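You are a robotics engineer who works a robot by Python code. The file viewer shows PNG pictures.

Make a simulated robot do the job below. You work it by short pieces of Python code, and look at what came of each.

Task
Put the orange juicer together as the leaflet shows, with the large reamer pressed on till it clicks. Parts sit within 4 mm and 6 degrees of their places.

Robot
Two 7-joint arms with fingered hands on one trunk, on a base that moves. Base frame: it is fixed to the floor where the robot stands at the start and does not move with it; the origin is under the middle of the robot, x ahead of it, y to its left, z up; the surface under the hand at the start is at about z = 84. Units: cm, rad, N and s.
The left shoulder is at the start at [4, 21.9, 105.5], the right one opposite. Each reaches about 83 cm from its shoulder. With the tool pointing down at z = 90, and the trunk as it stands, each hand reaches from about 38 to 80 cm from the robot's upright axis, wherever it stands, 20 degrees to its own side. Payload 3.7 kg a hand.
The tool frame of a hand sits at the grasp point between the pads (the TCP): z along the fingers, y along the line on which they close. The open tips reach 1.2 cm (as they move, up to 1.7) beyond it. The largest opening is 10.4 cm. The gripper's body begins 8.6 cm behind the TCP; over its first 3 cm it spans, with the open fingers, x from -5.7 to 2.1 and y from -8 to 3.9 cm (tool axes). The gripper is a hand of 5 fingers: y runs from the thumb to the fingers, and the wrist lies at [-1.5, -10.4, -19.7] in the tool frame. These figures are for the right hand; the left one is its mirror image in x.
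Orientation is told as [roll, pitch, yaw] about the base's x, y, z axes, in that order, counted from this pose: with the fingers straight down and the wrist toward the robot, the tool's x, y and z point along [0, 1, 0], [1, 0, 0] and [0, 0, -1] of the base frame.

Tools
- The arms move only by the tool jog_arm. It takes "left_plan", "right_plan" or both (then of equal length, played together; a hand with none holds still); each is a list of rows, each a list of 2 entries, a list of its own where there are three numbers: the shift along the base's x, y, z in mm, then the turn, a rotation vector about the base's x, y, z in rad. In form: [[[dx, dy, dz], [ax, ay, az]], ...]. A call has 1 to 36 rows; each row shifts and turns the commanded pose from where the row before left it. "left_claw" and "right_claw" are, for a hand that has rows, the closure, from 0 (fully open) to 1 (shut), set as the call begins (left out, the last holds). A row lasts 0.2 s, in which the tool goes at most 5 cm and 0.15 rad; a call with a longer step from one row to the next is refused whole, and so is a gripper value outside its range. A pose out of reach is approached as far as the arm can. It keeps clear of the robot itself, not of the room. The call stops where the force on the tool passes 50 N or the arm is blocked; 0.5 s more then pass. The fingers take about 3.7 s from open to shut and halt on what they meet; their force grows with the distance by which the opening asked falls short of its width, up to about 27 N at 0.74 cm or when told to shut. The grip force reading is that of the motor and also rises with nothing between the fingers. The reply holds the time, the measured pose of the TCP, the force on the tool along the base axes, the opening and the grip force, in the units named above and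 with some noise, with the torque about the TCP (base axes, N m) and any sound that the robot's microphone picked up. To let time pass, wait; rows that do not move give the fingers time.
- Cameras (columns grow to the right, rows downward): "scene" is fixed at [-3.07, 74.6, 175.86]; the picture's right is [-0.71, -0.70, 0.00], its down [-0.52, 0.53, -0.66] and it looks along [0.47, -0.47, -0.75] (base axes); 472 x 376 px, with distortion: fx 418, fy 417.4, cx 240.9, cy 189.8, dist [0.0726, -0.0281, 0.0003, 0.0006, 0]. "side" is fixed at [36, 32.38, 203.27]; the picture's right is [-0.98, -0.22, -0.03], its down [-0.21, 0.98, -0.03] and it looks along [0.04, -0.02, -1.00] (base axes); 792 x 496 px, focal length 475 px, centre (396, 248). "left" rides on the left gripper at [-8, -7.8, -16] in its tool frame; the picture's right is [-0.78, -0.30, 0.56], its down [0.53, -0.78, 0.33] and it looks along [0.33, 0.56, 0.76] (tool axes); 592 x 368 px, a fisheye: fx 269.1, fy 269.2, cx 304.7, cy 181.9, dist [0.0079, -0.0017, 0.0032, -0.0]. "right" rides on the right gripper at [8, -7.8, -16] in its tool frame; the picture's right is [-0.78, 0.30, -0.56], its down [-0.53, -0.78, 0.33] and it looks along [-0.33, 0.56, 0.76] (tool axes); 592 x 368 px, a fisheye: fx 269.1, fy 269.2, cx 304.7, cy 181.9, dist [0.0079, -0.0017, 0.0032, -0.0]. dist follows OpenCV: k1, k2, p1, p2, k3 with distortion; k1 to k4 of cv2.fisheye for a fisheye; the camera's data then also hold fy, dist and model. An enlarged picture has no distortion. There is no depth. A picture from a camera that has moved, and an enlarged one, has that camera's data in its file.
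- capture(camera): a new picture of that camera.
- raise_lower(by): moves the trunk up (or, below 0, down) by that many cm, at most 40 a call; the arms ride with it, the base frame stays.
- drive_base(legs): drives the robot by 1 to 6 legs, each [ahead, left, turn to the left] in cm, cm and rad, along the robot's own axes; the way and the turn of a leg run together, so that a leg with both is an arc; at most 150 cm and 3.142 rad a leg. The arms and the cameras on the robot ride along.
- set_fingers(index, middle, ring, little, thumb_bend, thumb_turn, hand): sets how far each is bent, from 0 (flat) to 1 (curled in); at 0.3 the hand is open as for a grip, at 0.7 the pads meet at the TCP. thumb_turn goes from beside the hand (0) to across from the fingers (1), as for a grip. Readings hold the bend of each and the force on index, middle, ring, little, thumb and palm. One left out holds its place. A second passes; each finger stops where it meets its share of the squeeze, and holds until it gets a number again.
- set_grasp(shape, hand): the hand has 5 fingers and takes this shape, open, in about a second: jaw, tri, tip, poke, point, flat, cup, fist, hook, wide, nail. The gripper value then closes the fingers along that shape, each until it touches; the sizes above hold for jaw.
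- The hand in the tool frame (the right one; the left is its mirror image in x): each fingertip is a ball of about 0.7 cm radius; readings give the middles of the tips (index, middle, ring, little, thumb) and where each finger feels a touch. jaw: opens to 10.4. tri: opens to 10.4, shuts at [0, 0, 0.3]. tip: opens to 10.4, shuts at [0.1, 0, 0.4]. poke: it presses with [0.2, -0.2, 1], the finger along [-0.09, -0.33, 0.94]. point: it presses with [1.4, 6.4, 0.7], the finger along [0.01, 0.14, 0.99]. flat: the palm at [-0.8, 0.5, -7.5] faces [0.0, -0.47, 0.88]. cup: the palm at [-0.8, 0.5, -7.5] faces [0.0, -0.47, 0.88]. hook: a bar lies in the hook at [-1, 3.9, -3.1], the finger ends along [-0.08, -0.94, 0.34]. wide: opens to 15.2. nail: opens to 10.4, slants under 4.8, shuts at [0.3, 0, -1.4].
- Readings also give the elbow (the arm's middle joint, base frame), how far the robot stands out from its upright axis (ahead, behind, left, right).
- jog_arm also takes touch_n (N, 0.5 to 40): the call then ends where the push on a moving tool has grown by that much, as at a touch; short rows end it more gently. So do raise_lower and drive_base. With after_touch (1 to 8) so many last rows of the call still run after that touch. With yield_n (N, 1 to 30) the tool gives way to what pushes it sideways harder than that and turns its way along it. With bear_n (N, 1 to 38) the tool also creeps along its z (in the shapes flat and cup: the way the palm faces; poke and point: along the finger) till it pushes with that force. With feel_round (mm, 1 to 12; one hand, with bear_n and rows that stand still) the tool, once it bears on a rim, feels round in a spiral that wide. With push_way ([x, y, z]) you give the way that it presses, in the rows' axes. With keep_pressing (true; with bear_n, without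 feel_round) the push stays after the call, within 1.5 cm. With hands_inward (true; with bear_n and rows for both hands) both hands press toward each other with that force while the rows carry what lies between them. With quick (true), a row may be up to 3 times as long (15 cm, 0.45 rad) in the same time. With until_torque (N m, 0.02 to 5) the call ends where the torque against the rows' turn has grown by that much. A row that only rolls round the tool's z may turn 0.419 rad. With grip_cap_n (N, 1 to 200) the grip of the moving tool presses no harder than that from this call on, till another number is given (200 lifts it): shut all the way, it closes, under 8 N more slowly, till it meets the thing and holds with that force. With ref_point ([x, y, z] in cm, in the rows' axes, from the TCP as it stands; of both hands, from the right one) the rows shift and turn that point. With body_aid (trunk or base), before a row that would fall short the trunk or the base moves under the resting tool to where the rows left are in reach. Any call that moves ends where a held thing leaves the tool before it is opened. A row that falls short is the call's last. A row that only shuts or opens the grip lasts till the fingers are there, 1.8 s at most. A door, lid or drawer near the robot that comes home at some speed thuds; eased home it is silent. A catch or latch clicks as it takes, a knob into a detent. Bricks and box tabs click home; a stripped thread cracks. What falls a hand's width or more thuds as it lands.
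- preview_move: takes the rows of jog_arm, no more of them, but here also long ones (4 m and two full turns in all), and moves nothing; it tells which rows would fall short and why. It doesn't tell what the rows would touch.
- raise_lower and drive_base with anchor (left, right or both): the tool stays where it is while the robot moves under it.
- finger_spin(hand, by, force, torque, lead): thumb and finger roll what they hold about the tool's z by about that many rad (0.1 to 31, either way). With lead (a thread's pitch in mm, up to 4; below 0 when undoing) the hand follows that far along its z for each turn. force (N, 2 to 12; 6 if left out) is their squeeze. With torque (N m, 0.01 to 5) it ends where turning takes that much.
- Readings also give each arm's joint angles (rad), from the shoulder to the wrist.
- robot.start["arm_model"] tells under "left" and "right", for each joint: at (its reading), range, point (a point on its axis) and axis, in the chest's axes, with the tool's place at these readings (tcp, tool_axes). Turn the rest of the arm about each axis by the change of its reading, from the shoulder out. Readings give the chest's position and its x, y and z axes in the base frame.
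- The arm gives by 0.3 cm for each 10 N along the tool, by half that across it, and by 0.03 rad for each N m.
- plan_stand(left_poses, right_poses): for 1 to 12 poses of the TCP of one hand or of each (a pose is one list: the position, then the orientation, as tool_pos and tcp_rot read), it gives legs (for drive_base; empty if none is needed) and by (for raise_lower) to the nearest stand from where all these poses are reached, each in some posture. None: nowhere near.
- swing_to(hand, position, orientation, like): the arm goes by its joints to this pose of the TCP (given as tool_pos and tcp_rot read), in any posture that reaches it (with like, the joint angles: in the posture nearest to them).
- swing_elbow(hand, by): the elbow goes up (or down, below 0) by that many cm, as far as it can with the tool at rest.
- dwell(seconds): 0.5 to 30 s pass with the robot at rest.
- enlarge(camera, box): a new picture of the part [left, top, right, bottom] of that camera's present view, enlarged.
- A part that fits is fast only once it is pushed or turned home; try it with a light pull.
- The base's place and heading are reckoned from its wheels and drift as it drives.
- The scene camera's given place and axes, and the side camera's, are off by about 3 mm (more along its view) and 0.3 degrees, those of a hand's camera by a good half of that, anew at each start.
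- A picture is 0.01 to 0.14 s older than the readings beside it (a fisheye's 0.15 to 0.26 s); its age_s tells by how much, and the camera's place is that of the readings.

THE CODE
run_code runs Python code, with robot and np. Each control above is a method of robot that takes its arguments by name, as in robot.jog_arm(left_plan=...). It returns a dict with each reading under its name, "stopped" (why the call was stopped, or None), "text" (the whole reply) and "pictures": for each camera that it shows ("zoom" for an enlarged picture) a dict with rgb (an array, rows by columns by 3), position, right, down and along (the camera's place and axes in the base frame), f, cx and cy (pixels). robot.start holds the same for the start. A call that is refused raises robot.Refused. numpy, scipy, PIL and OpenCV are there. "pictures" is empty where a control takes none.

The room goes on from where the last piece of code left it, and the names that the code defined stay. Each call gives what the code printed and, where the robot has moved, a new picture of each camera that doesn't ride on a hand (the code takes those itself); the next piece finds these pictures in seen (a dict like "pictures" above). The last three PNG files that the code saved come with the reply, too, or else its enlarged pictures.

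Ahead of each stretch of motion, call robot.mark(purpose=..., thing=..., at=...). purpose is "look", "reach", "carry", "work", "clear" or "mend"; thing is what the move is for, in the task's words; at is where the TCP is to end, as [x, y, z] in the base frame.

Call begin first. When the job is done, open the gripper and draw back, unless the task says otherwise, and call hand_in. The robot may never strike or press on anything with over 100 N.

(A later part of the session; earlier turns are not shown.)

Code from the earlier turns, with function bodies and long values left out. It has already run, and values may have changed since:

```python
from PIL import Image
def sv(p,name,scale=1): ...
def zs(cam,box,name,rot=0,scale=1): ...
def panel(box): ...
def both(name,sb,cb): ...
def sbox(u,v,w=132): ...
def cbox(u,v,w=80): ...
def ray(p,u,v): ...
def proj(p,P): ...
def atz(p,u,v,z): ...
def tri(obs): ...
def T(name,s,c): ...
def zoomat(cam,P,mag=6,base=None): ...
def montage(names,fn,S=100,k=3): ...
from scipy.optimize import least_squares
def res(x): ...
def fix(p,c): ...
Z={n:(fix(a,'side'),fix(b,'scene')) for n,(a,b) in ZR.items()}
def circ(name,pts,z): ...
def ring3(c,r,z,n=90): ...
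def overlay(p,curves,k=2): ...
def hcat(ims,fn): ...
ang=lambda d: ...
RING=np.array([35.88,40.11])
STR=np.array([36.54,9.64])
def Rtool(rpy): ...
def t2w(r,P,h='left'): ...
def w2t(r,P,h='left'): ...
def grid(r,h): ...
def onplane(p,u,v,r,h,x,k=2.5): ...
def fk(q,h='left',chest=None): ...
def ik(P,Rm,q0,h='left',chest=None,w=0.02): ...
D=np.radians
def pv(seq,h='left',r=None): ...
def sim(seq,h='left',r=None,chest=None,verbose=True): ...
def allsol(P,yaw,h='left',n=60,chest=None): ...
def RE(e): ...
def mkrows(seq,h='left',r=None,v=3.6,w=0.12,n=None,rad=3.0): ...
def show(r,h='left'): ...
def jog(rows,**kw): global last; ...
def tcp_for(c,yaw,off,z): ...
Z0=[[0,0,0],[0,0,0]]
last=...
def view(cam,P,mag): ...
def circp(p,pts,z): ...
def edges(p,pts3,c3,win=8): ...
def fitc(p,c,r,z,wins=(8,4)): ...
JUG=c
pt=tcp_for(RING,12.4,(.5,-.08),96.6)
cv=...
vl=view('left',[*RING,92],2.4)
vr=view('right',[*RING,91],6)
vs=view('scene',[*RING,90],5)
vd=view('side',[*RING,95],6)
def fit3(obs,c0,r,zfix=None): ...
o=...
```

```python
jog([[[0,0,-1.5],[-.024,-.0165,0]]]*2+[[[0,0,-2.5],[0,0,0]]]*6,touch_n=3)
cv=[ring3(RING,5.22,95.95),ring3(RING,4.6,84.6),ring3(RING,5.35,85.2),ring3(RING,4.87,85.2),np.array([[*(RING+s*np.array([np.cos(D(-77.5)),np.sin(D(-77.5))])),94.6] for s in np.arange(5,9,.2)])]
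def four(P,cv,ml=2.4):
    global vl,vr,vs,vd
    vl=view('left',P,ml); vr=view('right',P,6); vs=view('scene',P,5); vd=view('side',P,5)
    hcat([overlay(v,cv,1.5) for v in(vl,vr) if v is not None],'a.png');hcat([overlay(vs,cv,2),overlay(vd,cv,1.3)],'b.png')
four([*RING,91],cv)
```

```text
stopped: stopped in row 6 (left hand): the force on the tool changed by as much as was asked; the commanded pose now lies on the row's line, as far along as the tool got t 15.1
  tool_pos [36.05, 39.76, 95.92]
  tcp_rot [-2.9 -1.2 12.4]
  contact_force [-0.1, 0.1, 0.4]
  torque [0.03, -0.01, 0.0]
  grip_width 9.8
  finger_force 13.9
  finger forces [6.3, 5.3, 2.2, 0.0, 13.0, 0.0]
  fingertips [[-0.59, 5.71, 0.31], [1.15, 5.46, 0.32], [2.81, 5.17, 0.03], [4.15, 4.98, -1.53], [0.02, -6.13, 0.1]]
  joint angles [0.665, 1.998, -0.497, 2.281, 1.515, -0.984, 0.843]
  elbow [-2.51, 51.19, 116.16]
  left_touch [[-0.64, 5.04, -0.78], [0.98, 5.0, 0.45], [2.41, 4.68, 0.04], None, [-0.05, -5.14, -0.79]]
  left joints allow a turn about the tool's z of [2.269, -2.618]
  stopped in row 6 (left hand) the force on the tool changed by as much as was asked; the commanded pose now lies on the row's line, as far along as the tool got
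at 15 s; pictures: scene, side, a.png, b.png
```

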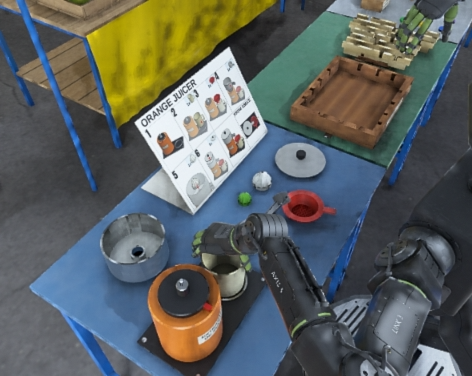

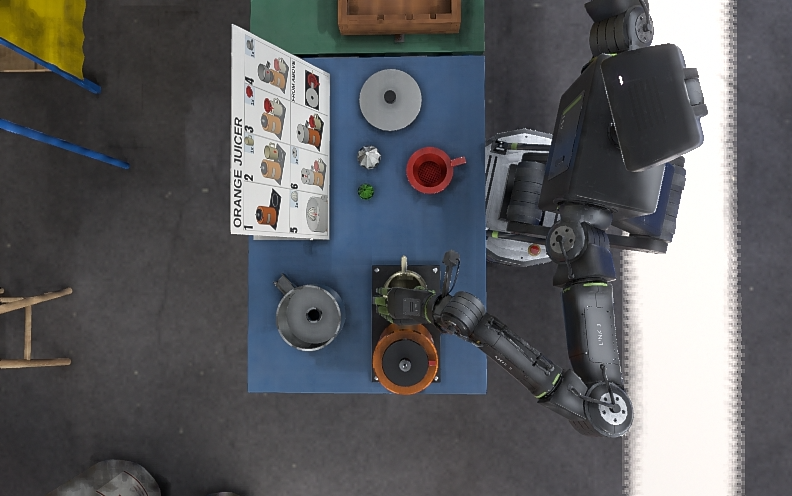

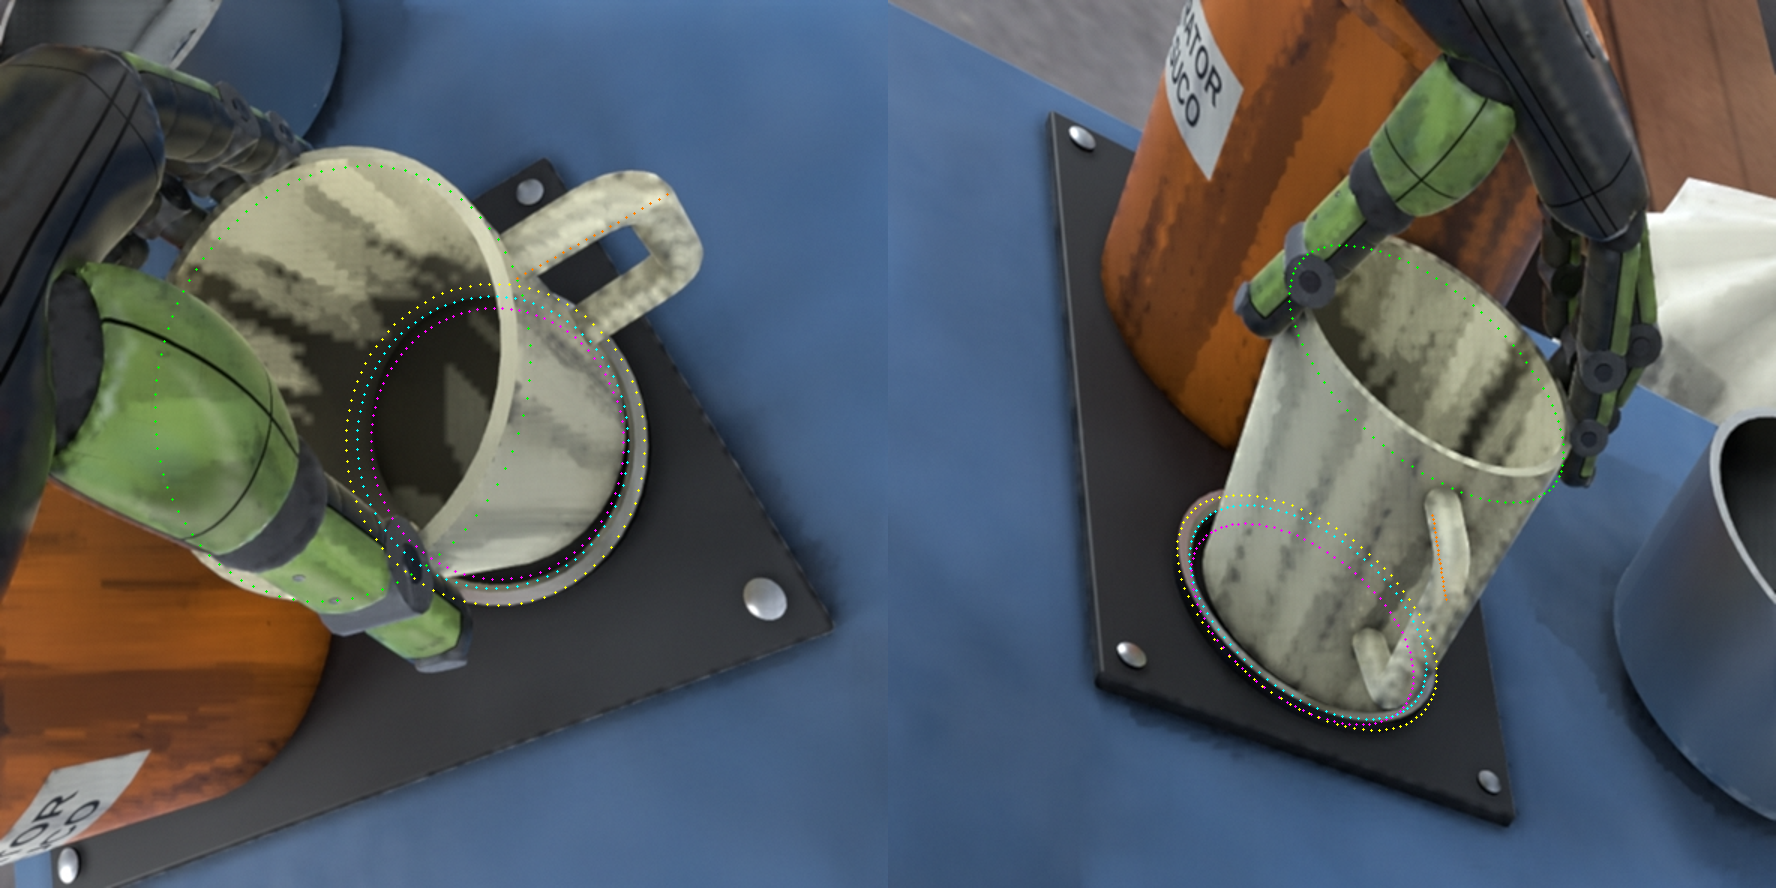

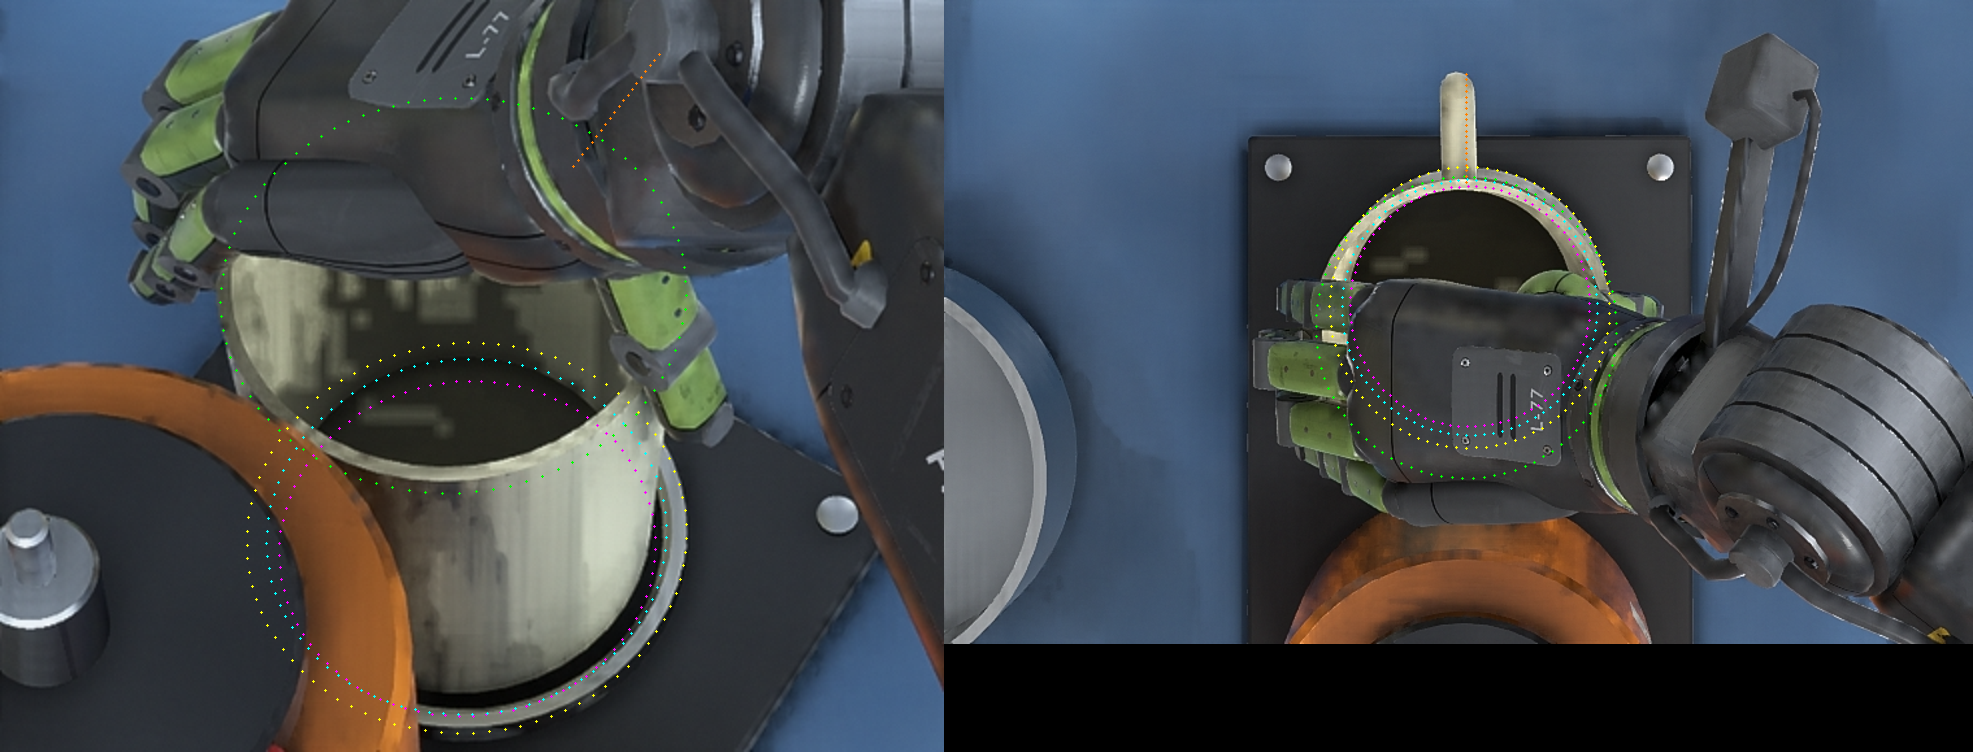

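```python
o=[(vl,u/1.5,v/1.5) for u,v in[(625,440),(610,505),(560,555),(617,392)]]+[(vs,u/2,v/2) for u,v in[(450,693),(520,684),(590,643),(628,590)]]
print(fit3(o,[*RING,86],4.6),fit3(o,[*RING,86],4.6,85.3),RING)
print(fit3([(vd,(u-944)/1.3,v/1.3) for u,v in[(1460,190),(1385,218),(1535,218),(1354,275)]],[*RING,86.5],4.25,85.7))
print(fitc(vs,RING,5.22,96.7),fitc(vl,RING,5.22,96.7),fitc(vd,RING+[.15,.1],5.22,96.7,(3,2)))
Image.fromarray(vd['rgb']).crop((270,110,530,280)).resize((1300,850),Image.BICUBIC).save('a.png')
```

```text
(array([36.17, 39.89, 85.08]), array([ 0.02,  0.13,  0.11, -0.06,  0.04,  0.02, -0.07, -0.18])) (array([36.08, 39.9 , 86.  ]), array([ 0.05,  0.13,  0.07, -0.01,  0.09,  0.05, -0.07, -0.21])) [35.88 40.11]
(array([36.23, 39.92, 86.5 ]), array([-0.01,  0.05, -0.01, -0.04]))
(array([35.85, 40.22]), 4.88, 56) (array([35.86, 40.07]), 5.16, 59) (array([35.95, 40.19]), 5.22, 68)
at 15 s; pictures: a.png
```

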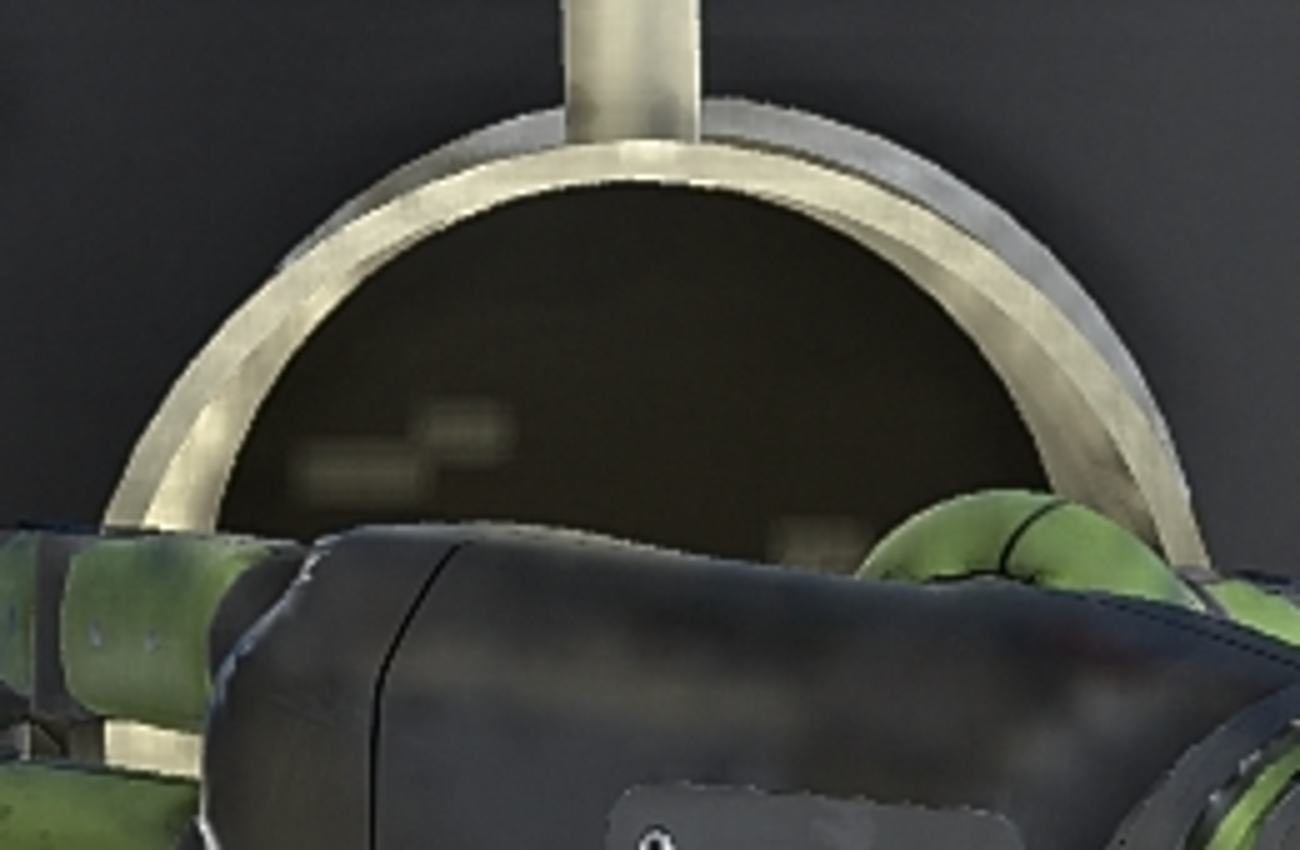

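```python
jog([[[0,0,1.5],[.008,.007,0]],[[-.5,-.6,0],[.014,.013,0]]])
cv=[ring3(RING,5.22,96.85),ring3(RING,4.6,85.45),ring3(RING,4.25,85.85)]
four([*RING,91],cv)
print(fitc(vd,RING,4.25,85.85,(6,3)),fitc(vs,RING,4.6,85.45,(6,3)))
```

```text
stopped: None t 16.0
  tool_pos [35.88, 39.71, 96.03]
  tcp_rot [-1.8 -0.6 12.5]
  contact_force [0.2, -0.1, -1.3]
  torque [0.02, 0.0, 0.01]
  grip_width 10.0
  finger_force 14.3
  finger forces [5.6, 5.6, 2.1, 0.0, 12.4, 0.0]
  fingertips [[-0.59, 5.71, 0.31], [1.15, 5.46, 0.32], [2.81, 5.17, 0.03], [4.15, 4.98, -1.53], [0.01, -6.01, 0.06]]
  joint angles [0.641, 1.991, -0.459, 2.281, 1.515, -1.018, 0.846]
  elbow [-1.83, 51.22, 116.25]
  left_touch [[-0.67, 5.02, -0.79], [1.02, 4.98, 0.45], [2.49, 4.78, 0.01], None, [0.06, -5.15, -0.74]]
  left joints allow a turn about the tool's z of [2.094, -2.618]
(array([36.07, 39.97]), 4.25, 56) (array([35.88, 40.07]), 4.56, 66)
at 16 s; pictures: scene, side, a.png, b.png
```

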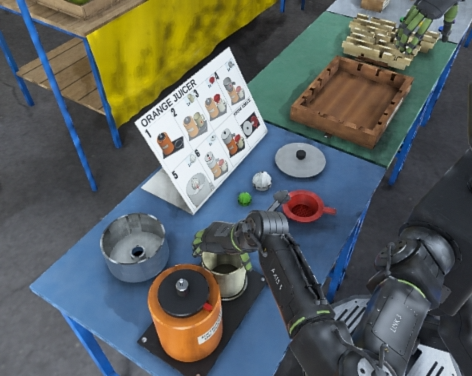

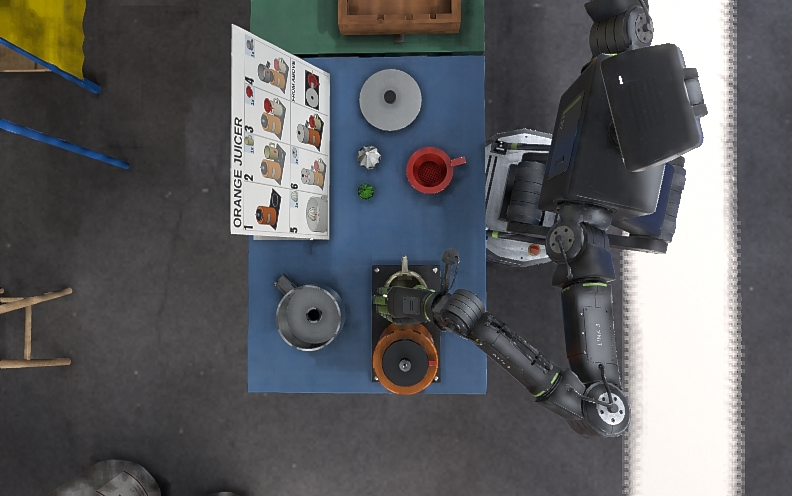

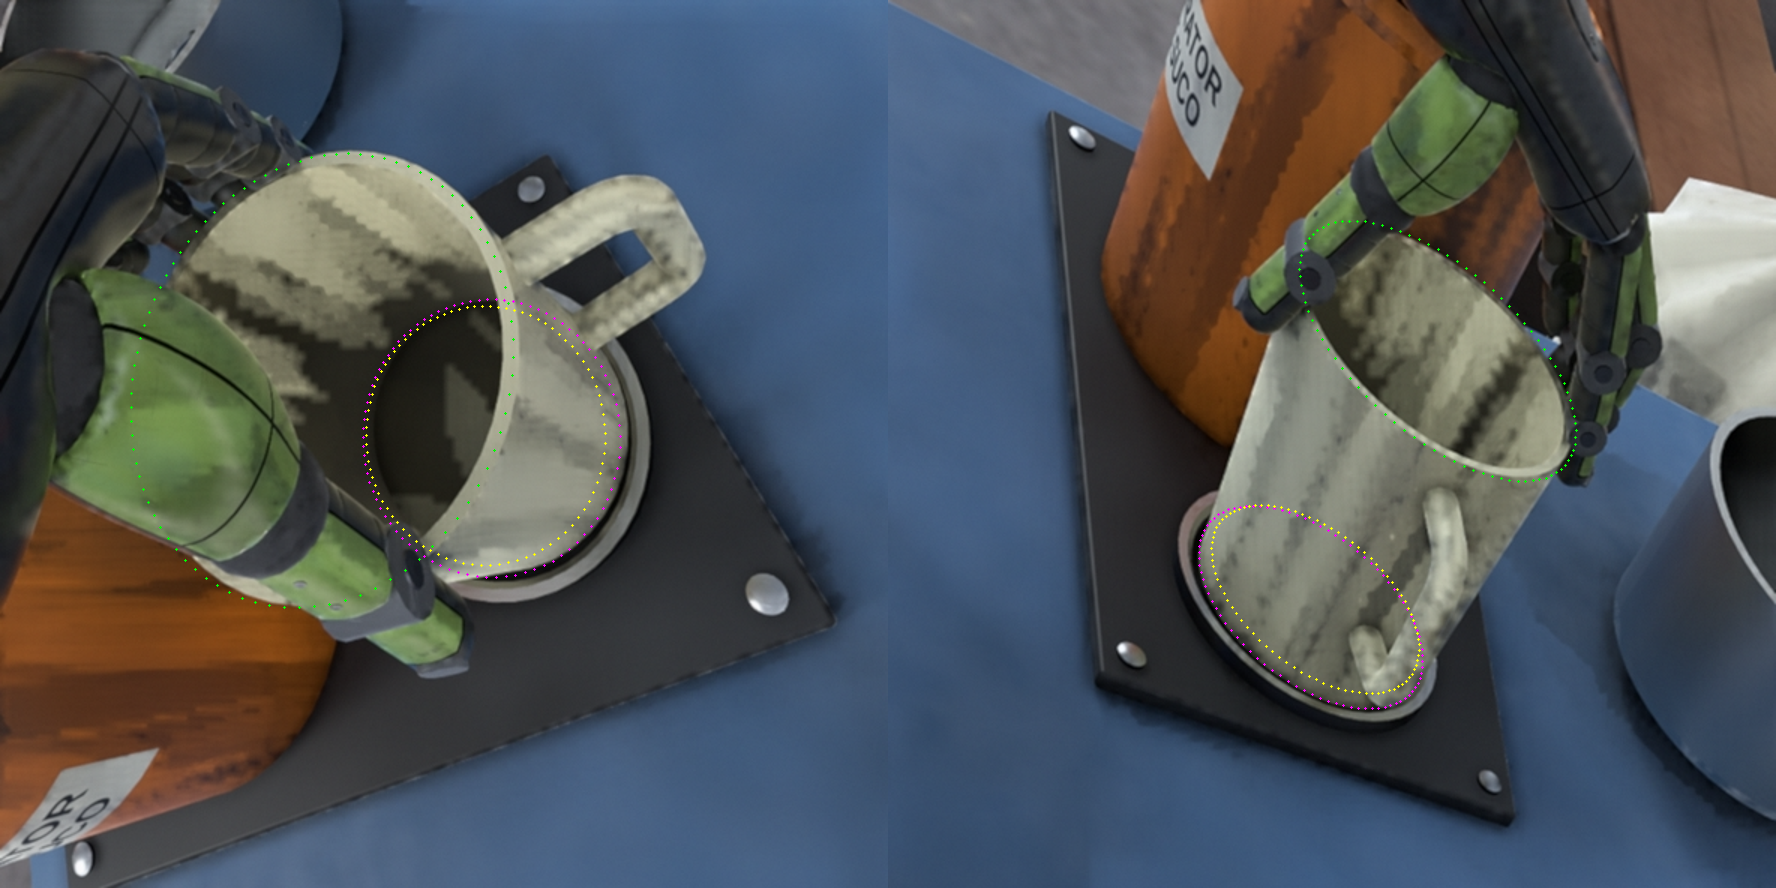

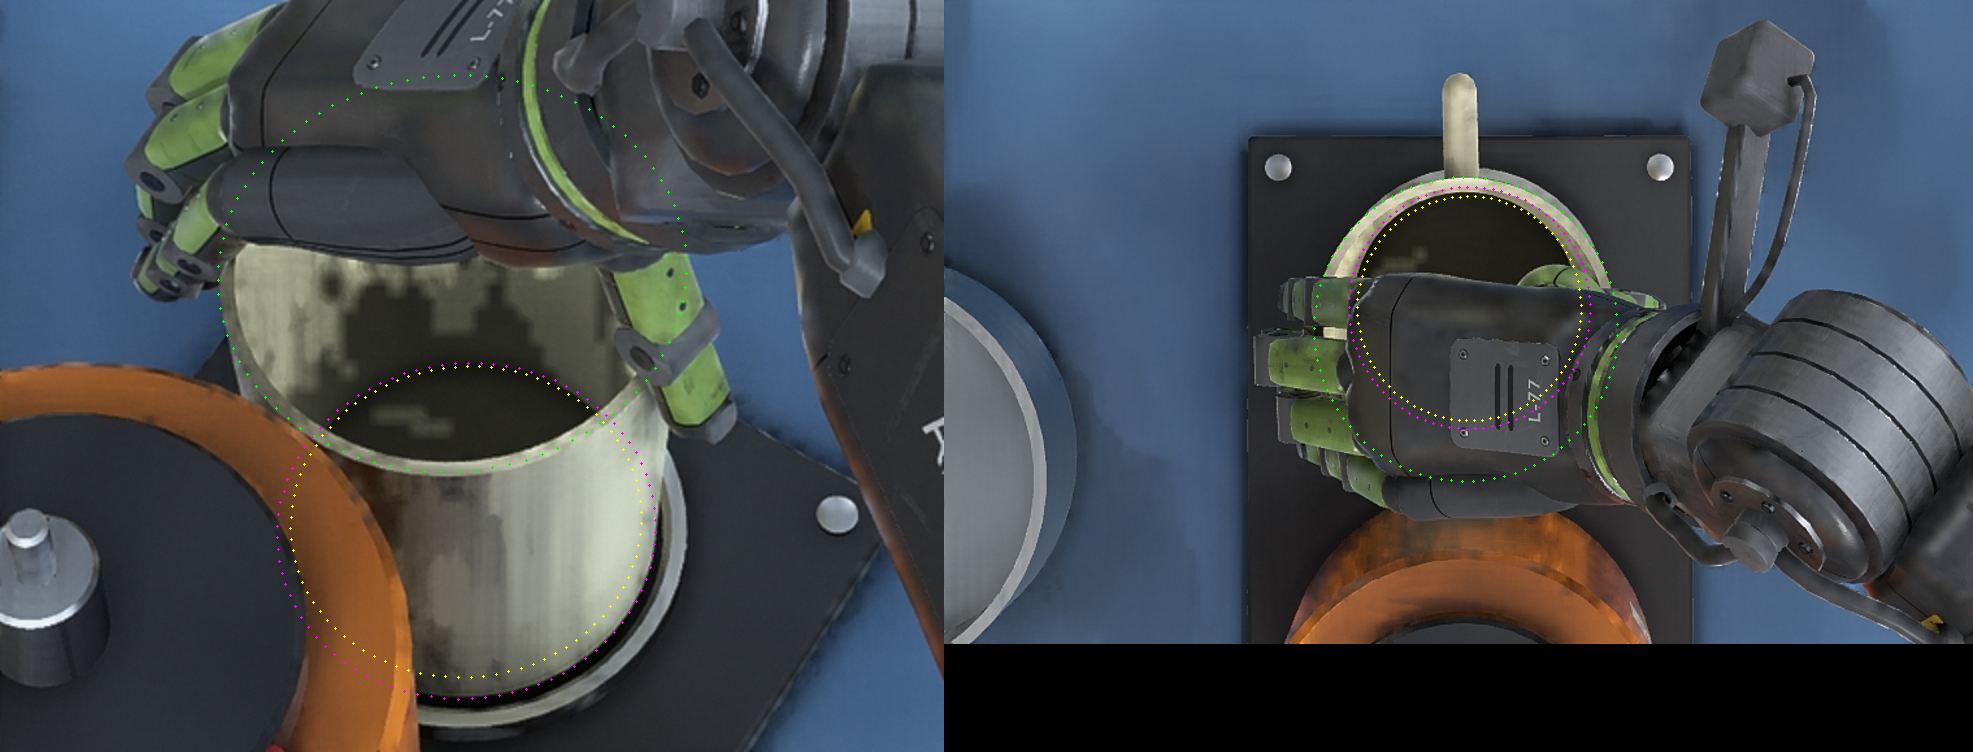

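```python
jog([[[0,0,0],[.011,.013,-.005]]]+[[[0,0,-2.5],[0,0,0]]]*5,touch_n=3.5)
cv=[ring3(RING,5.22,95.95),ring3(RING,4.6,84.6),ring3(RING,4.25,85.0)]
four([*RING,91],cv)
print(fitc(vd,RING,4.25,85.0,(6,3)),fitc(vd,RING,5.22,95.95,(4,3)))
```

```text
stopped: stopped in row 6 (left hand): the force on the tool changed by as much as was asked; the commanded pose now lies on the row's line, as far along as the tool got t 17.6
  tool_pos [35.74, 39.67, 95.5]
  tcp_rot [-0.7  0.  12. ]
  contact_force [0.6, -0.2, 0.0]
  torque [0.02, -0.03, 0.01]
  grip_width 10.06
  finger_force 13.9
  finger forces [5.2, 5.2, 2.0, 0.0, 12.5, 0.0]
  fingertips [[-0.59, 5.71, 0.31], [1.09, 5.38, 0.4], [2.84, 5.14, 0.03], [4.15, 4.98, -1.53], [0.06, -5.98, 0.13]]
  joint angles [0.616, 1.977, -0.445, 2.283, 1.497, -1.033, 0.845]
  elbow [-1.28, 51.4, 116.43]
  left_touch [[-0.6, 4.91, -0.82], [1.01, 4.93, 0.44], [2.5, 4.63, 0.1], None, [0.08, -5.19, -0.94]]
  left joints allow a turn about the tool's z of [2.094, -2.443]
  stopped in row 6 (left hand) the force on the tool changed by as much as was asked; the commanded pose now lies on the row's line, as far along as the tool got
(array([35.78, 40.16]), 4.29, 53) (array([35.88, 40.12]), 5.21, 60)
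at 18 s; pictures: scene, side, a.png, b.png
```

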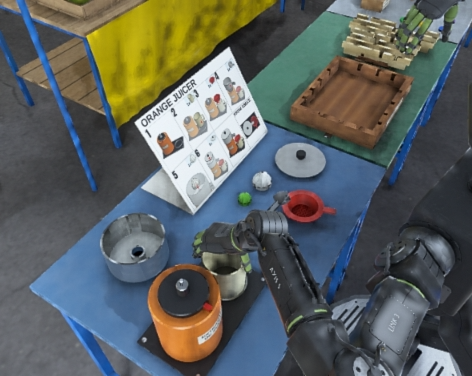

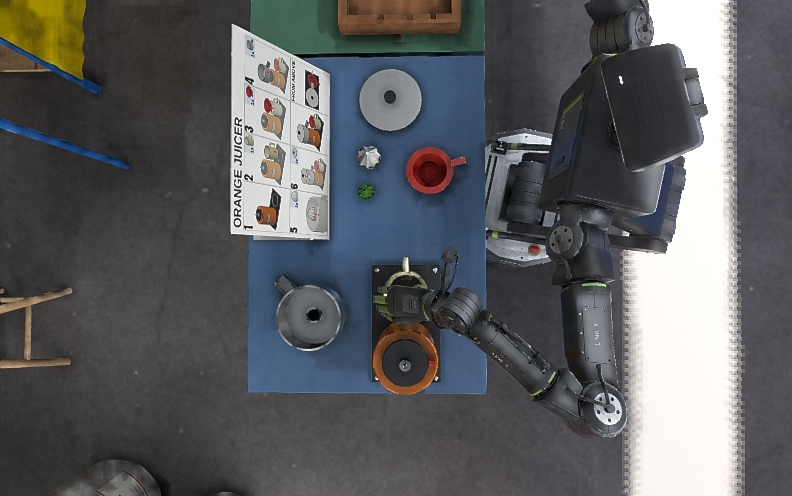

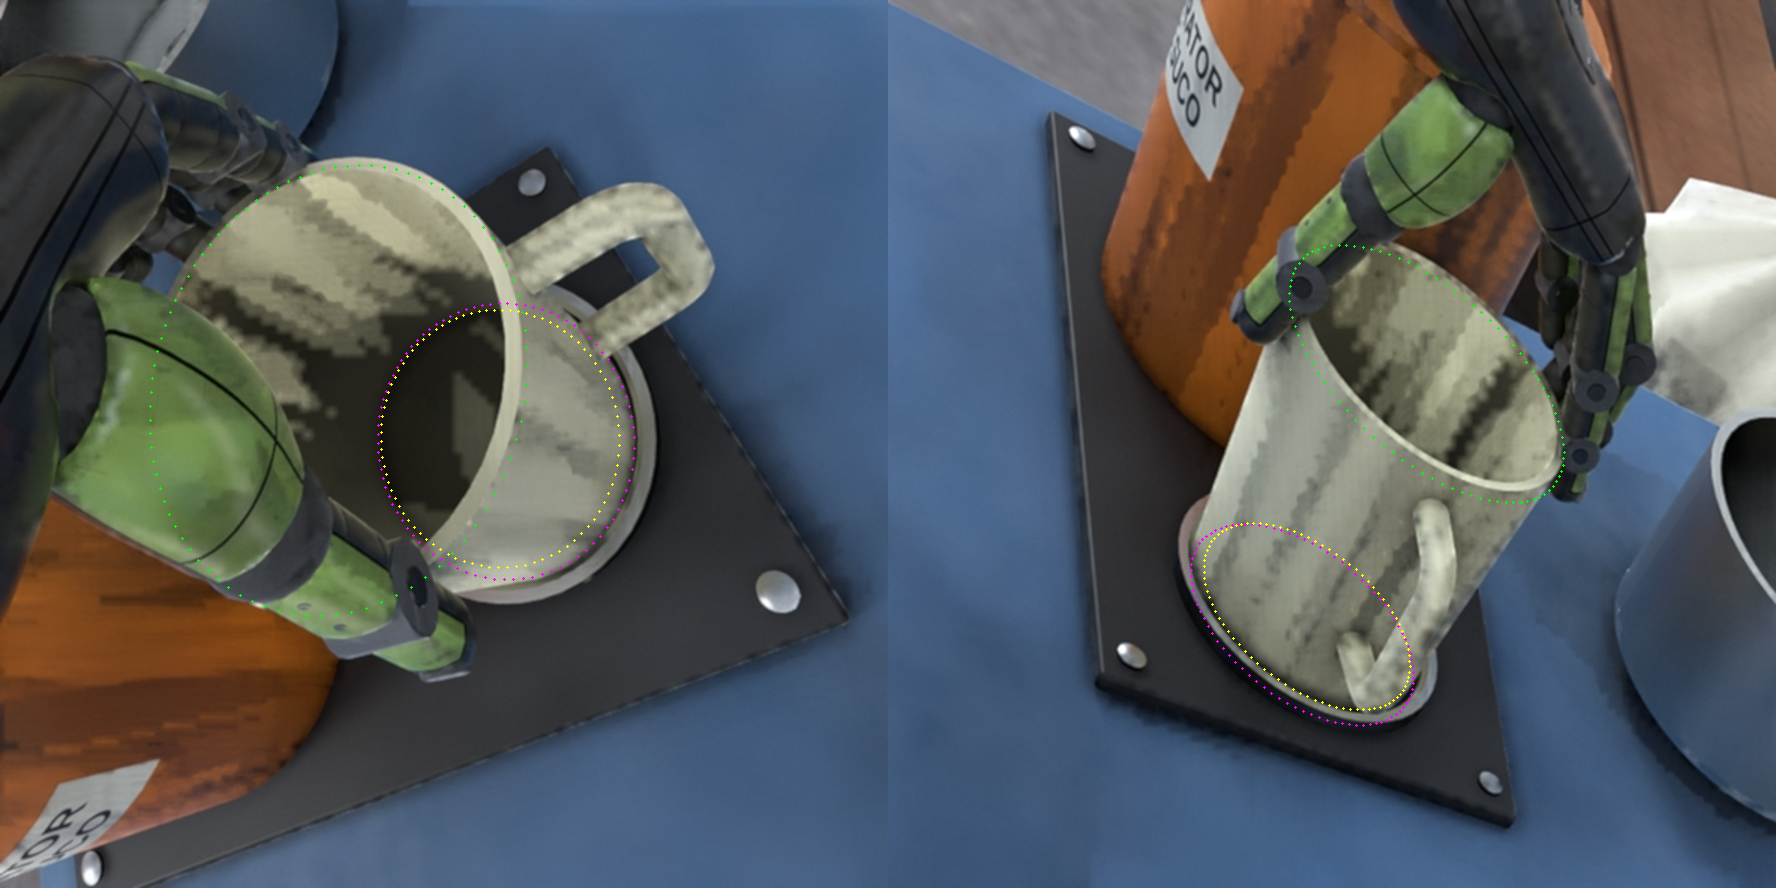

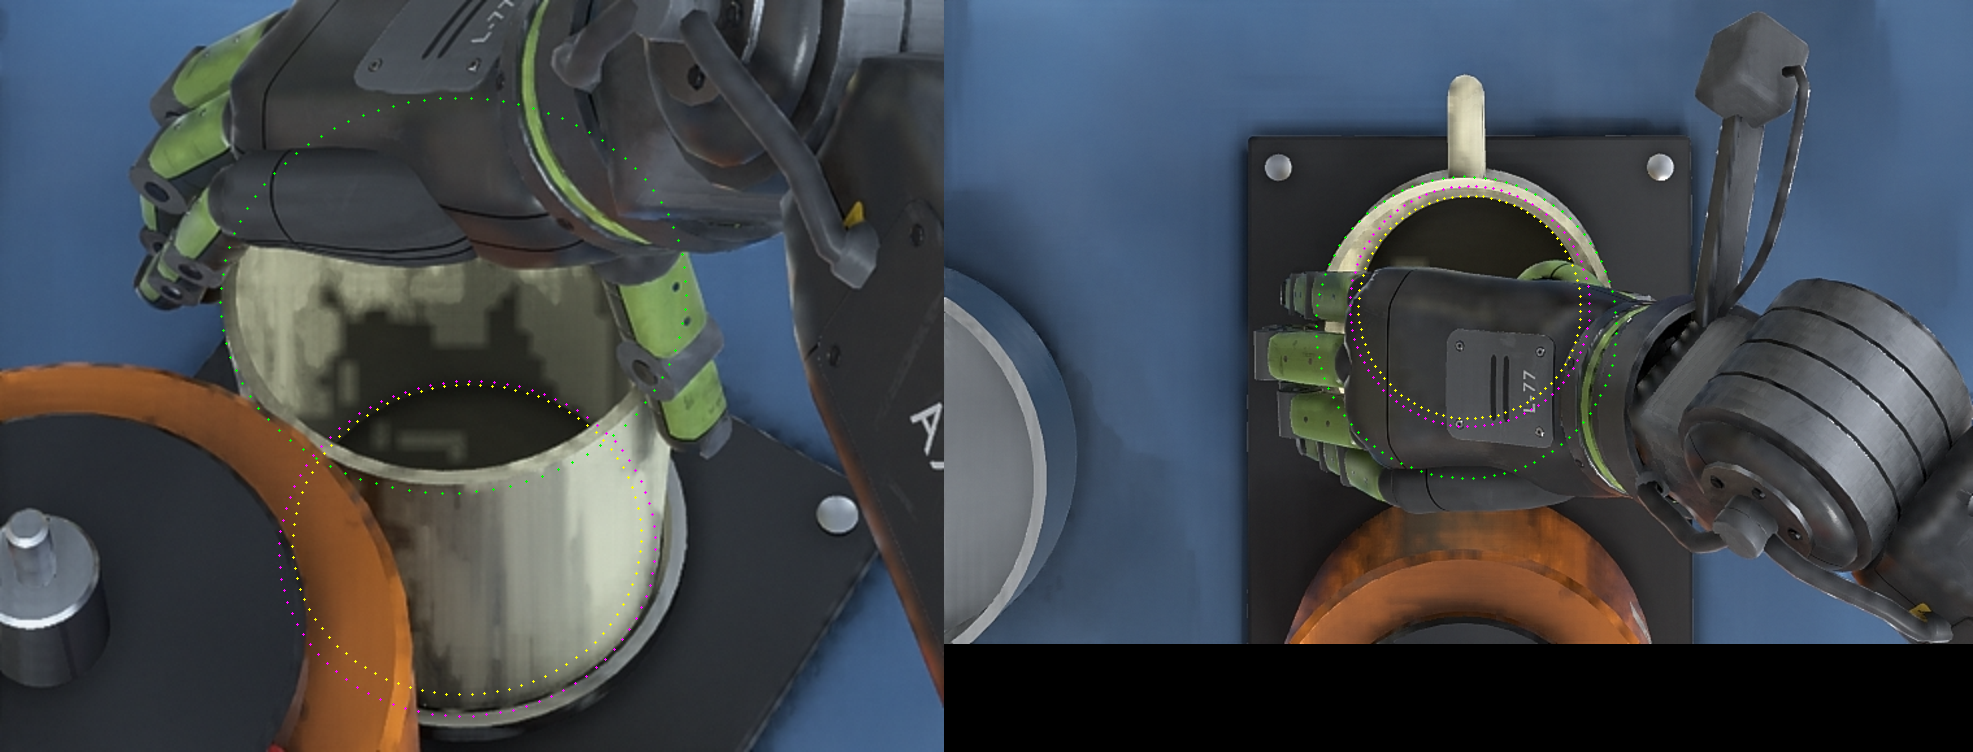

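```python
vs=view('scene',[*STR,87],6); vd=view('side',[*STR,87],6); vl=view('left',[*STR,87],6); vr=view('right',[*STR,87],6)
print(fitc(vd,STR,5.7,87.3))
cv=[ring3(STR,5.7,87.3),ring3(STR,4.19,87.3),ring3(STR,5.7,86.9),ring3(STR,3.1,84)]
overlay(vs,cv,3).save('a.png')
if vl is not None: overlay(vl,cv,2).save('b.png')
for y in(-10,-20,-30):
    print(y,pv([([35.8,39.6,101],12),([36.5,9.6,98],y),([36.5,9.6,87],y),([36.5,9.6,102],y),([35.9,40.1,102],y-15.5),([35.9,40.1,96],y-15.5)])['text'].split('\n')[0])
sim([([35.8,39.6,101],12),([36.5,9.6,98],-20),([36.5,9.6,87],-20)])
```

```text
(array([36.57,  9.69]), 5.73, 115)
-10 every row is in reach
-20 every row is in reach
-30 every row is in reach
[ 35.8  39.6 101. ] 12 q [ 0.59  2.01 -0.24  2.21  1.66 -1.16  0.76] elbow [ -1.  51. 117.] wrist [ 25.  39. 121.] 0.0
[36.5  9.6 98. ] -20 q [-0.36  2.56  0.78  2.36  1.65 -0.73  1.27] elbow [ 15.  38. 130.] wrist [ 27.  15. 118.] 0.0
[36.5  9.6 87. ] -20 q [-0.78  2.56  0.78  2.46  0.99 -0.84  1.73] elbow [ 24.  38. 124.] wrist [ 27.  15. 107.] 0.0
at 18 s; pictures: scene, side, a.png
```

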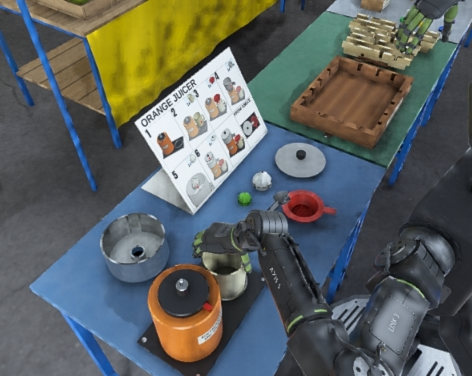

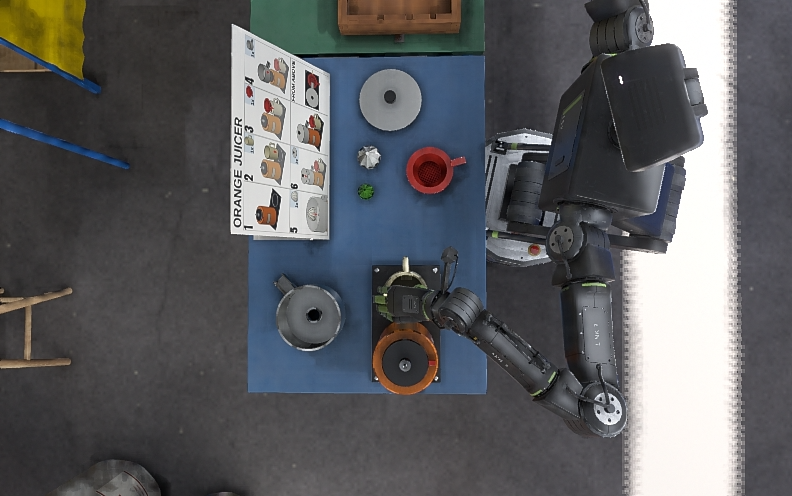

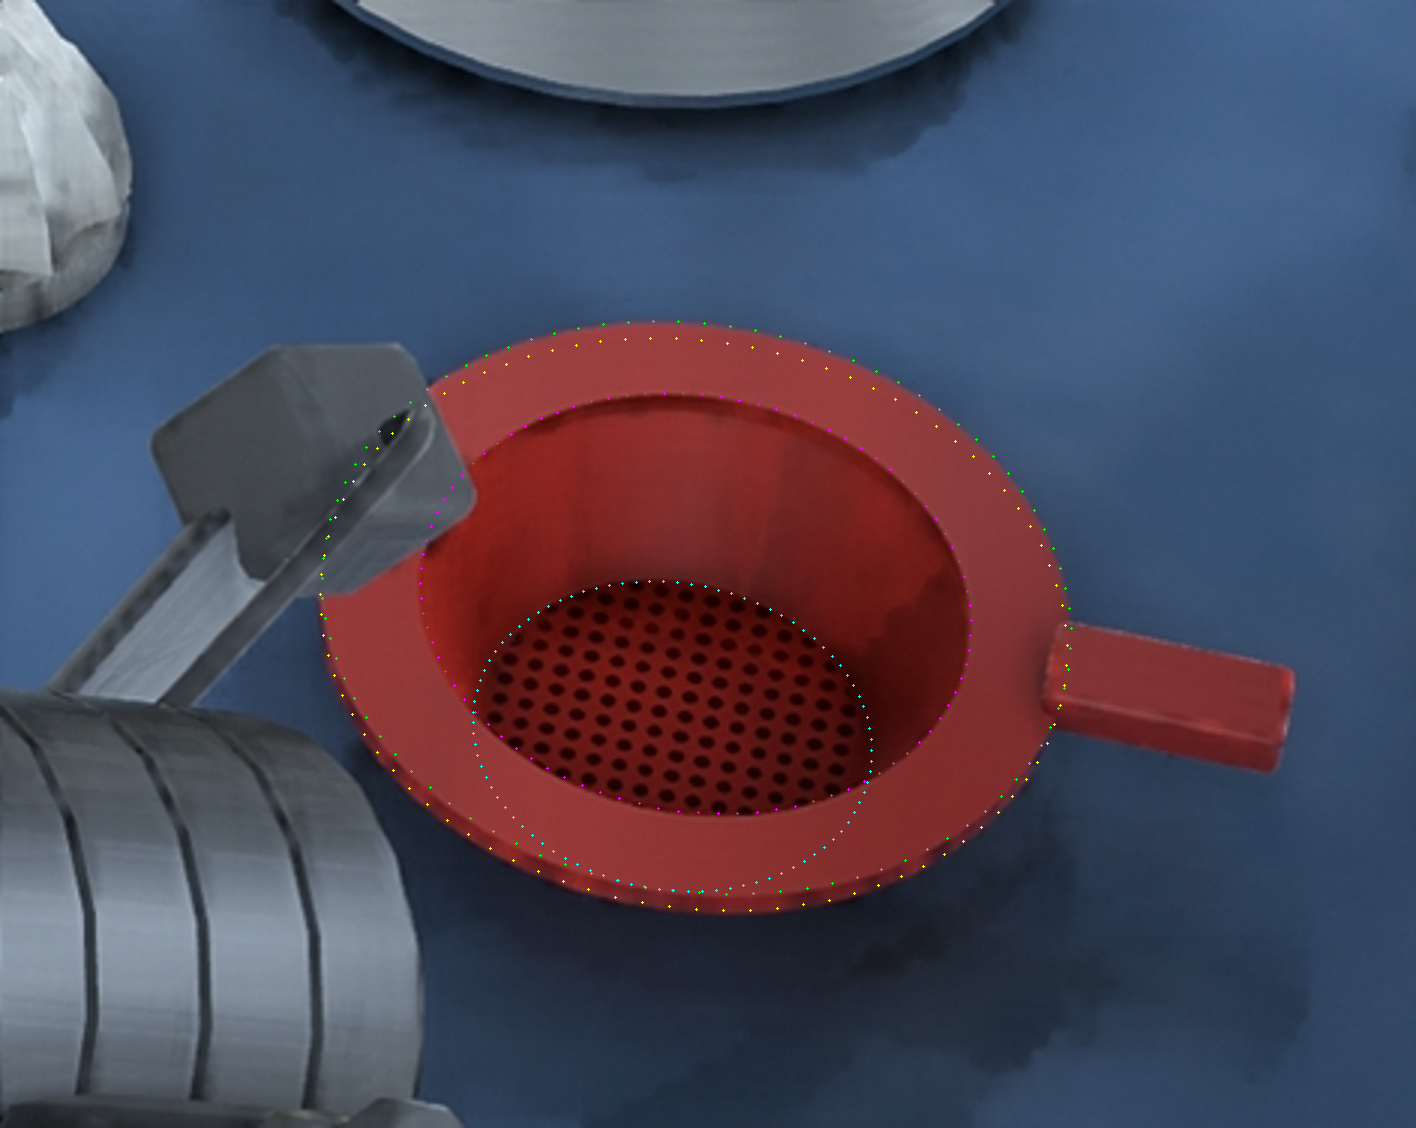

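```python
STR=np.array([36.56,9.68])
p=np.array(last['left_tool_pos'])
robot.mark(purpose='clear',thing='jug',at=[float(p[0]),float(p[1]),float(p[2])])
jog([[[0,0,-.5],[0,0,0]],Z0,Z0,Z0],left_claw=0.1)
ps=tcp_for(STR,-20,(.55,0),86.85)
robot.mark(purpose='reach',thing='strainer',at=[float(a) for a in ps])
jog(mkrows([(p+[0,0,4.5],12),([36.2,24,99],-8),(ps+[0,1,7],-20),(ps+[0,0,2.2],-20)],v=3.2,rad=2.2))
cv=[ring3(STR,5.7,87.25),ring3(STR,4.19,87.25),t2w(last,last['left_fingertips'])]
four([*STR,88],cv)
vj=view('side',[*RING,95],6); vjs=view('scene',[*RING,91],5); c=fitc(vj,RING,5.22,96.15,(4,3)); print(c,fitc(vj,RING,4.25,85.2,(6,3)))
cv=[ring3(c[0],5.22,96.15),ring3(c[0],4.6,84.8),np.array([[*(c[0]+s*np.array([np.cos(D(-77.5)),np.sin(D(-77.5))])),94.8] for s in np.arange(5,9,.2)])]
hcat([overlay(vj,cv,1.3),overlay(vjs,cv,2)],'c.png'); print(ps)
```

```text
stopped: None t 19.3
  tool_pos [35.95, 39.65, 95.53]
  tcp_rot [-0.7  0.1 12. ]
  contact_force [-0.6, 0.1, 0.9]
  torque [-0.01, 0.01, 0.0]
  grip_width 13.86
  finger_force 0.1
  finger forces [0.0, 0.0, 0.0, 0.1, 0.1, 0.1]
  fingertips [[-0.55, 7.54, -0.81], [1.16, 7.53, -0.72], [2.77, 7.57, -1.07], [4.43, 7.21, -3.03], [-0.01, -7.64, -0.78]]
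  joint angles [0.613, 1.974, -0.442, 2.281, 1.494, -1.035, 0.848]
  elbow [-0.93, 51.21, 116.03]
  left_mean force [0.03, 0.26, -0.24]
  right_mean force [0.14, 0.13, -0.28]
  left joints allow a turn about the tool's z of [2.094, -2.443]
stopped: None t 23.4
  tool_pos [36.46, 9.13, 88.83]
  tcp_rot [  0.1  -0.2 -19.9]
  contact_force [0.4, 0.5, 0.5]
  torque [0.01, -0.01, 0.01]
  grip_width 13.87
  finger_force 0.0
  finger forces [0.0, 0.0, 0.1, 0.1, 0.1, 0.0]
  fingertips [[-0.55, 7.54, -0.81], [1.16, 7.53, -0.72], [2.77, 7.57, -1.07], [4.43, 7.21, -3.03], [-0.01, -7.64, -0.78]]
  joint angles [-0.855, 2.47, 0.958, 2.456, 1.107, -0.97, 1.59]
  elbow [24.15, 40.35, 121.76]
  left joints allow a turn about the tool's z of [0.524, -0.349]
(array([35.87, 40.12]), 5.23, 118) (array([35.88, 40.11]), 4.27, 120)
[36.37  9.16 86.85]
at 23 s; pictures: scene, side, a.png, b.png, c.png
```

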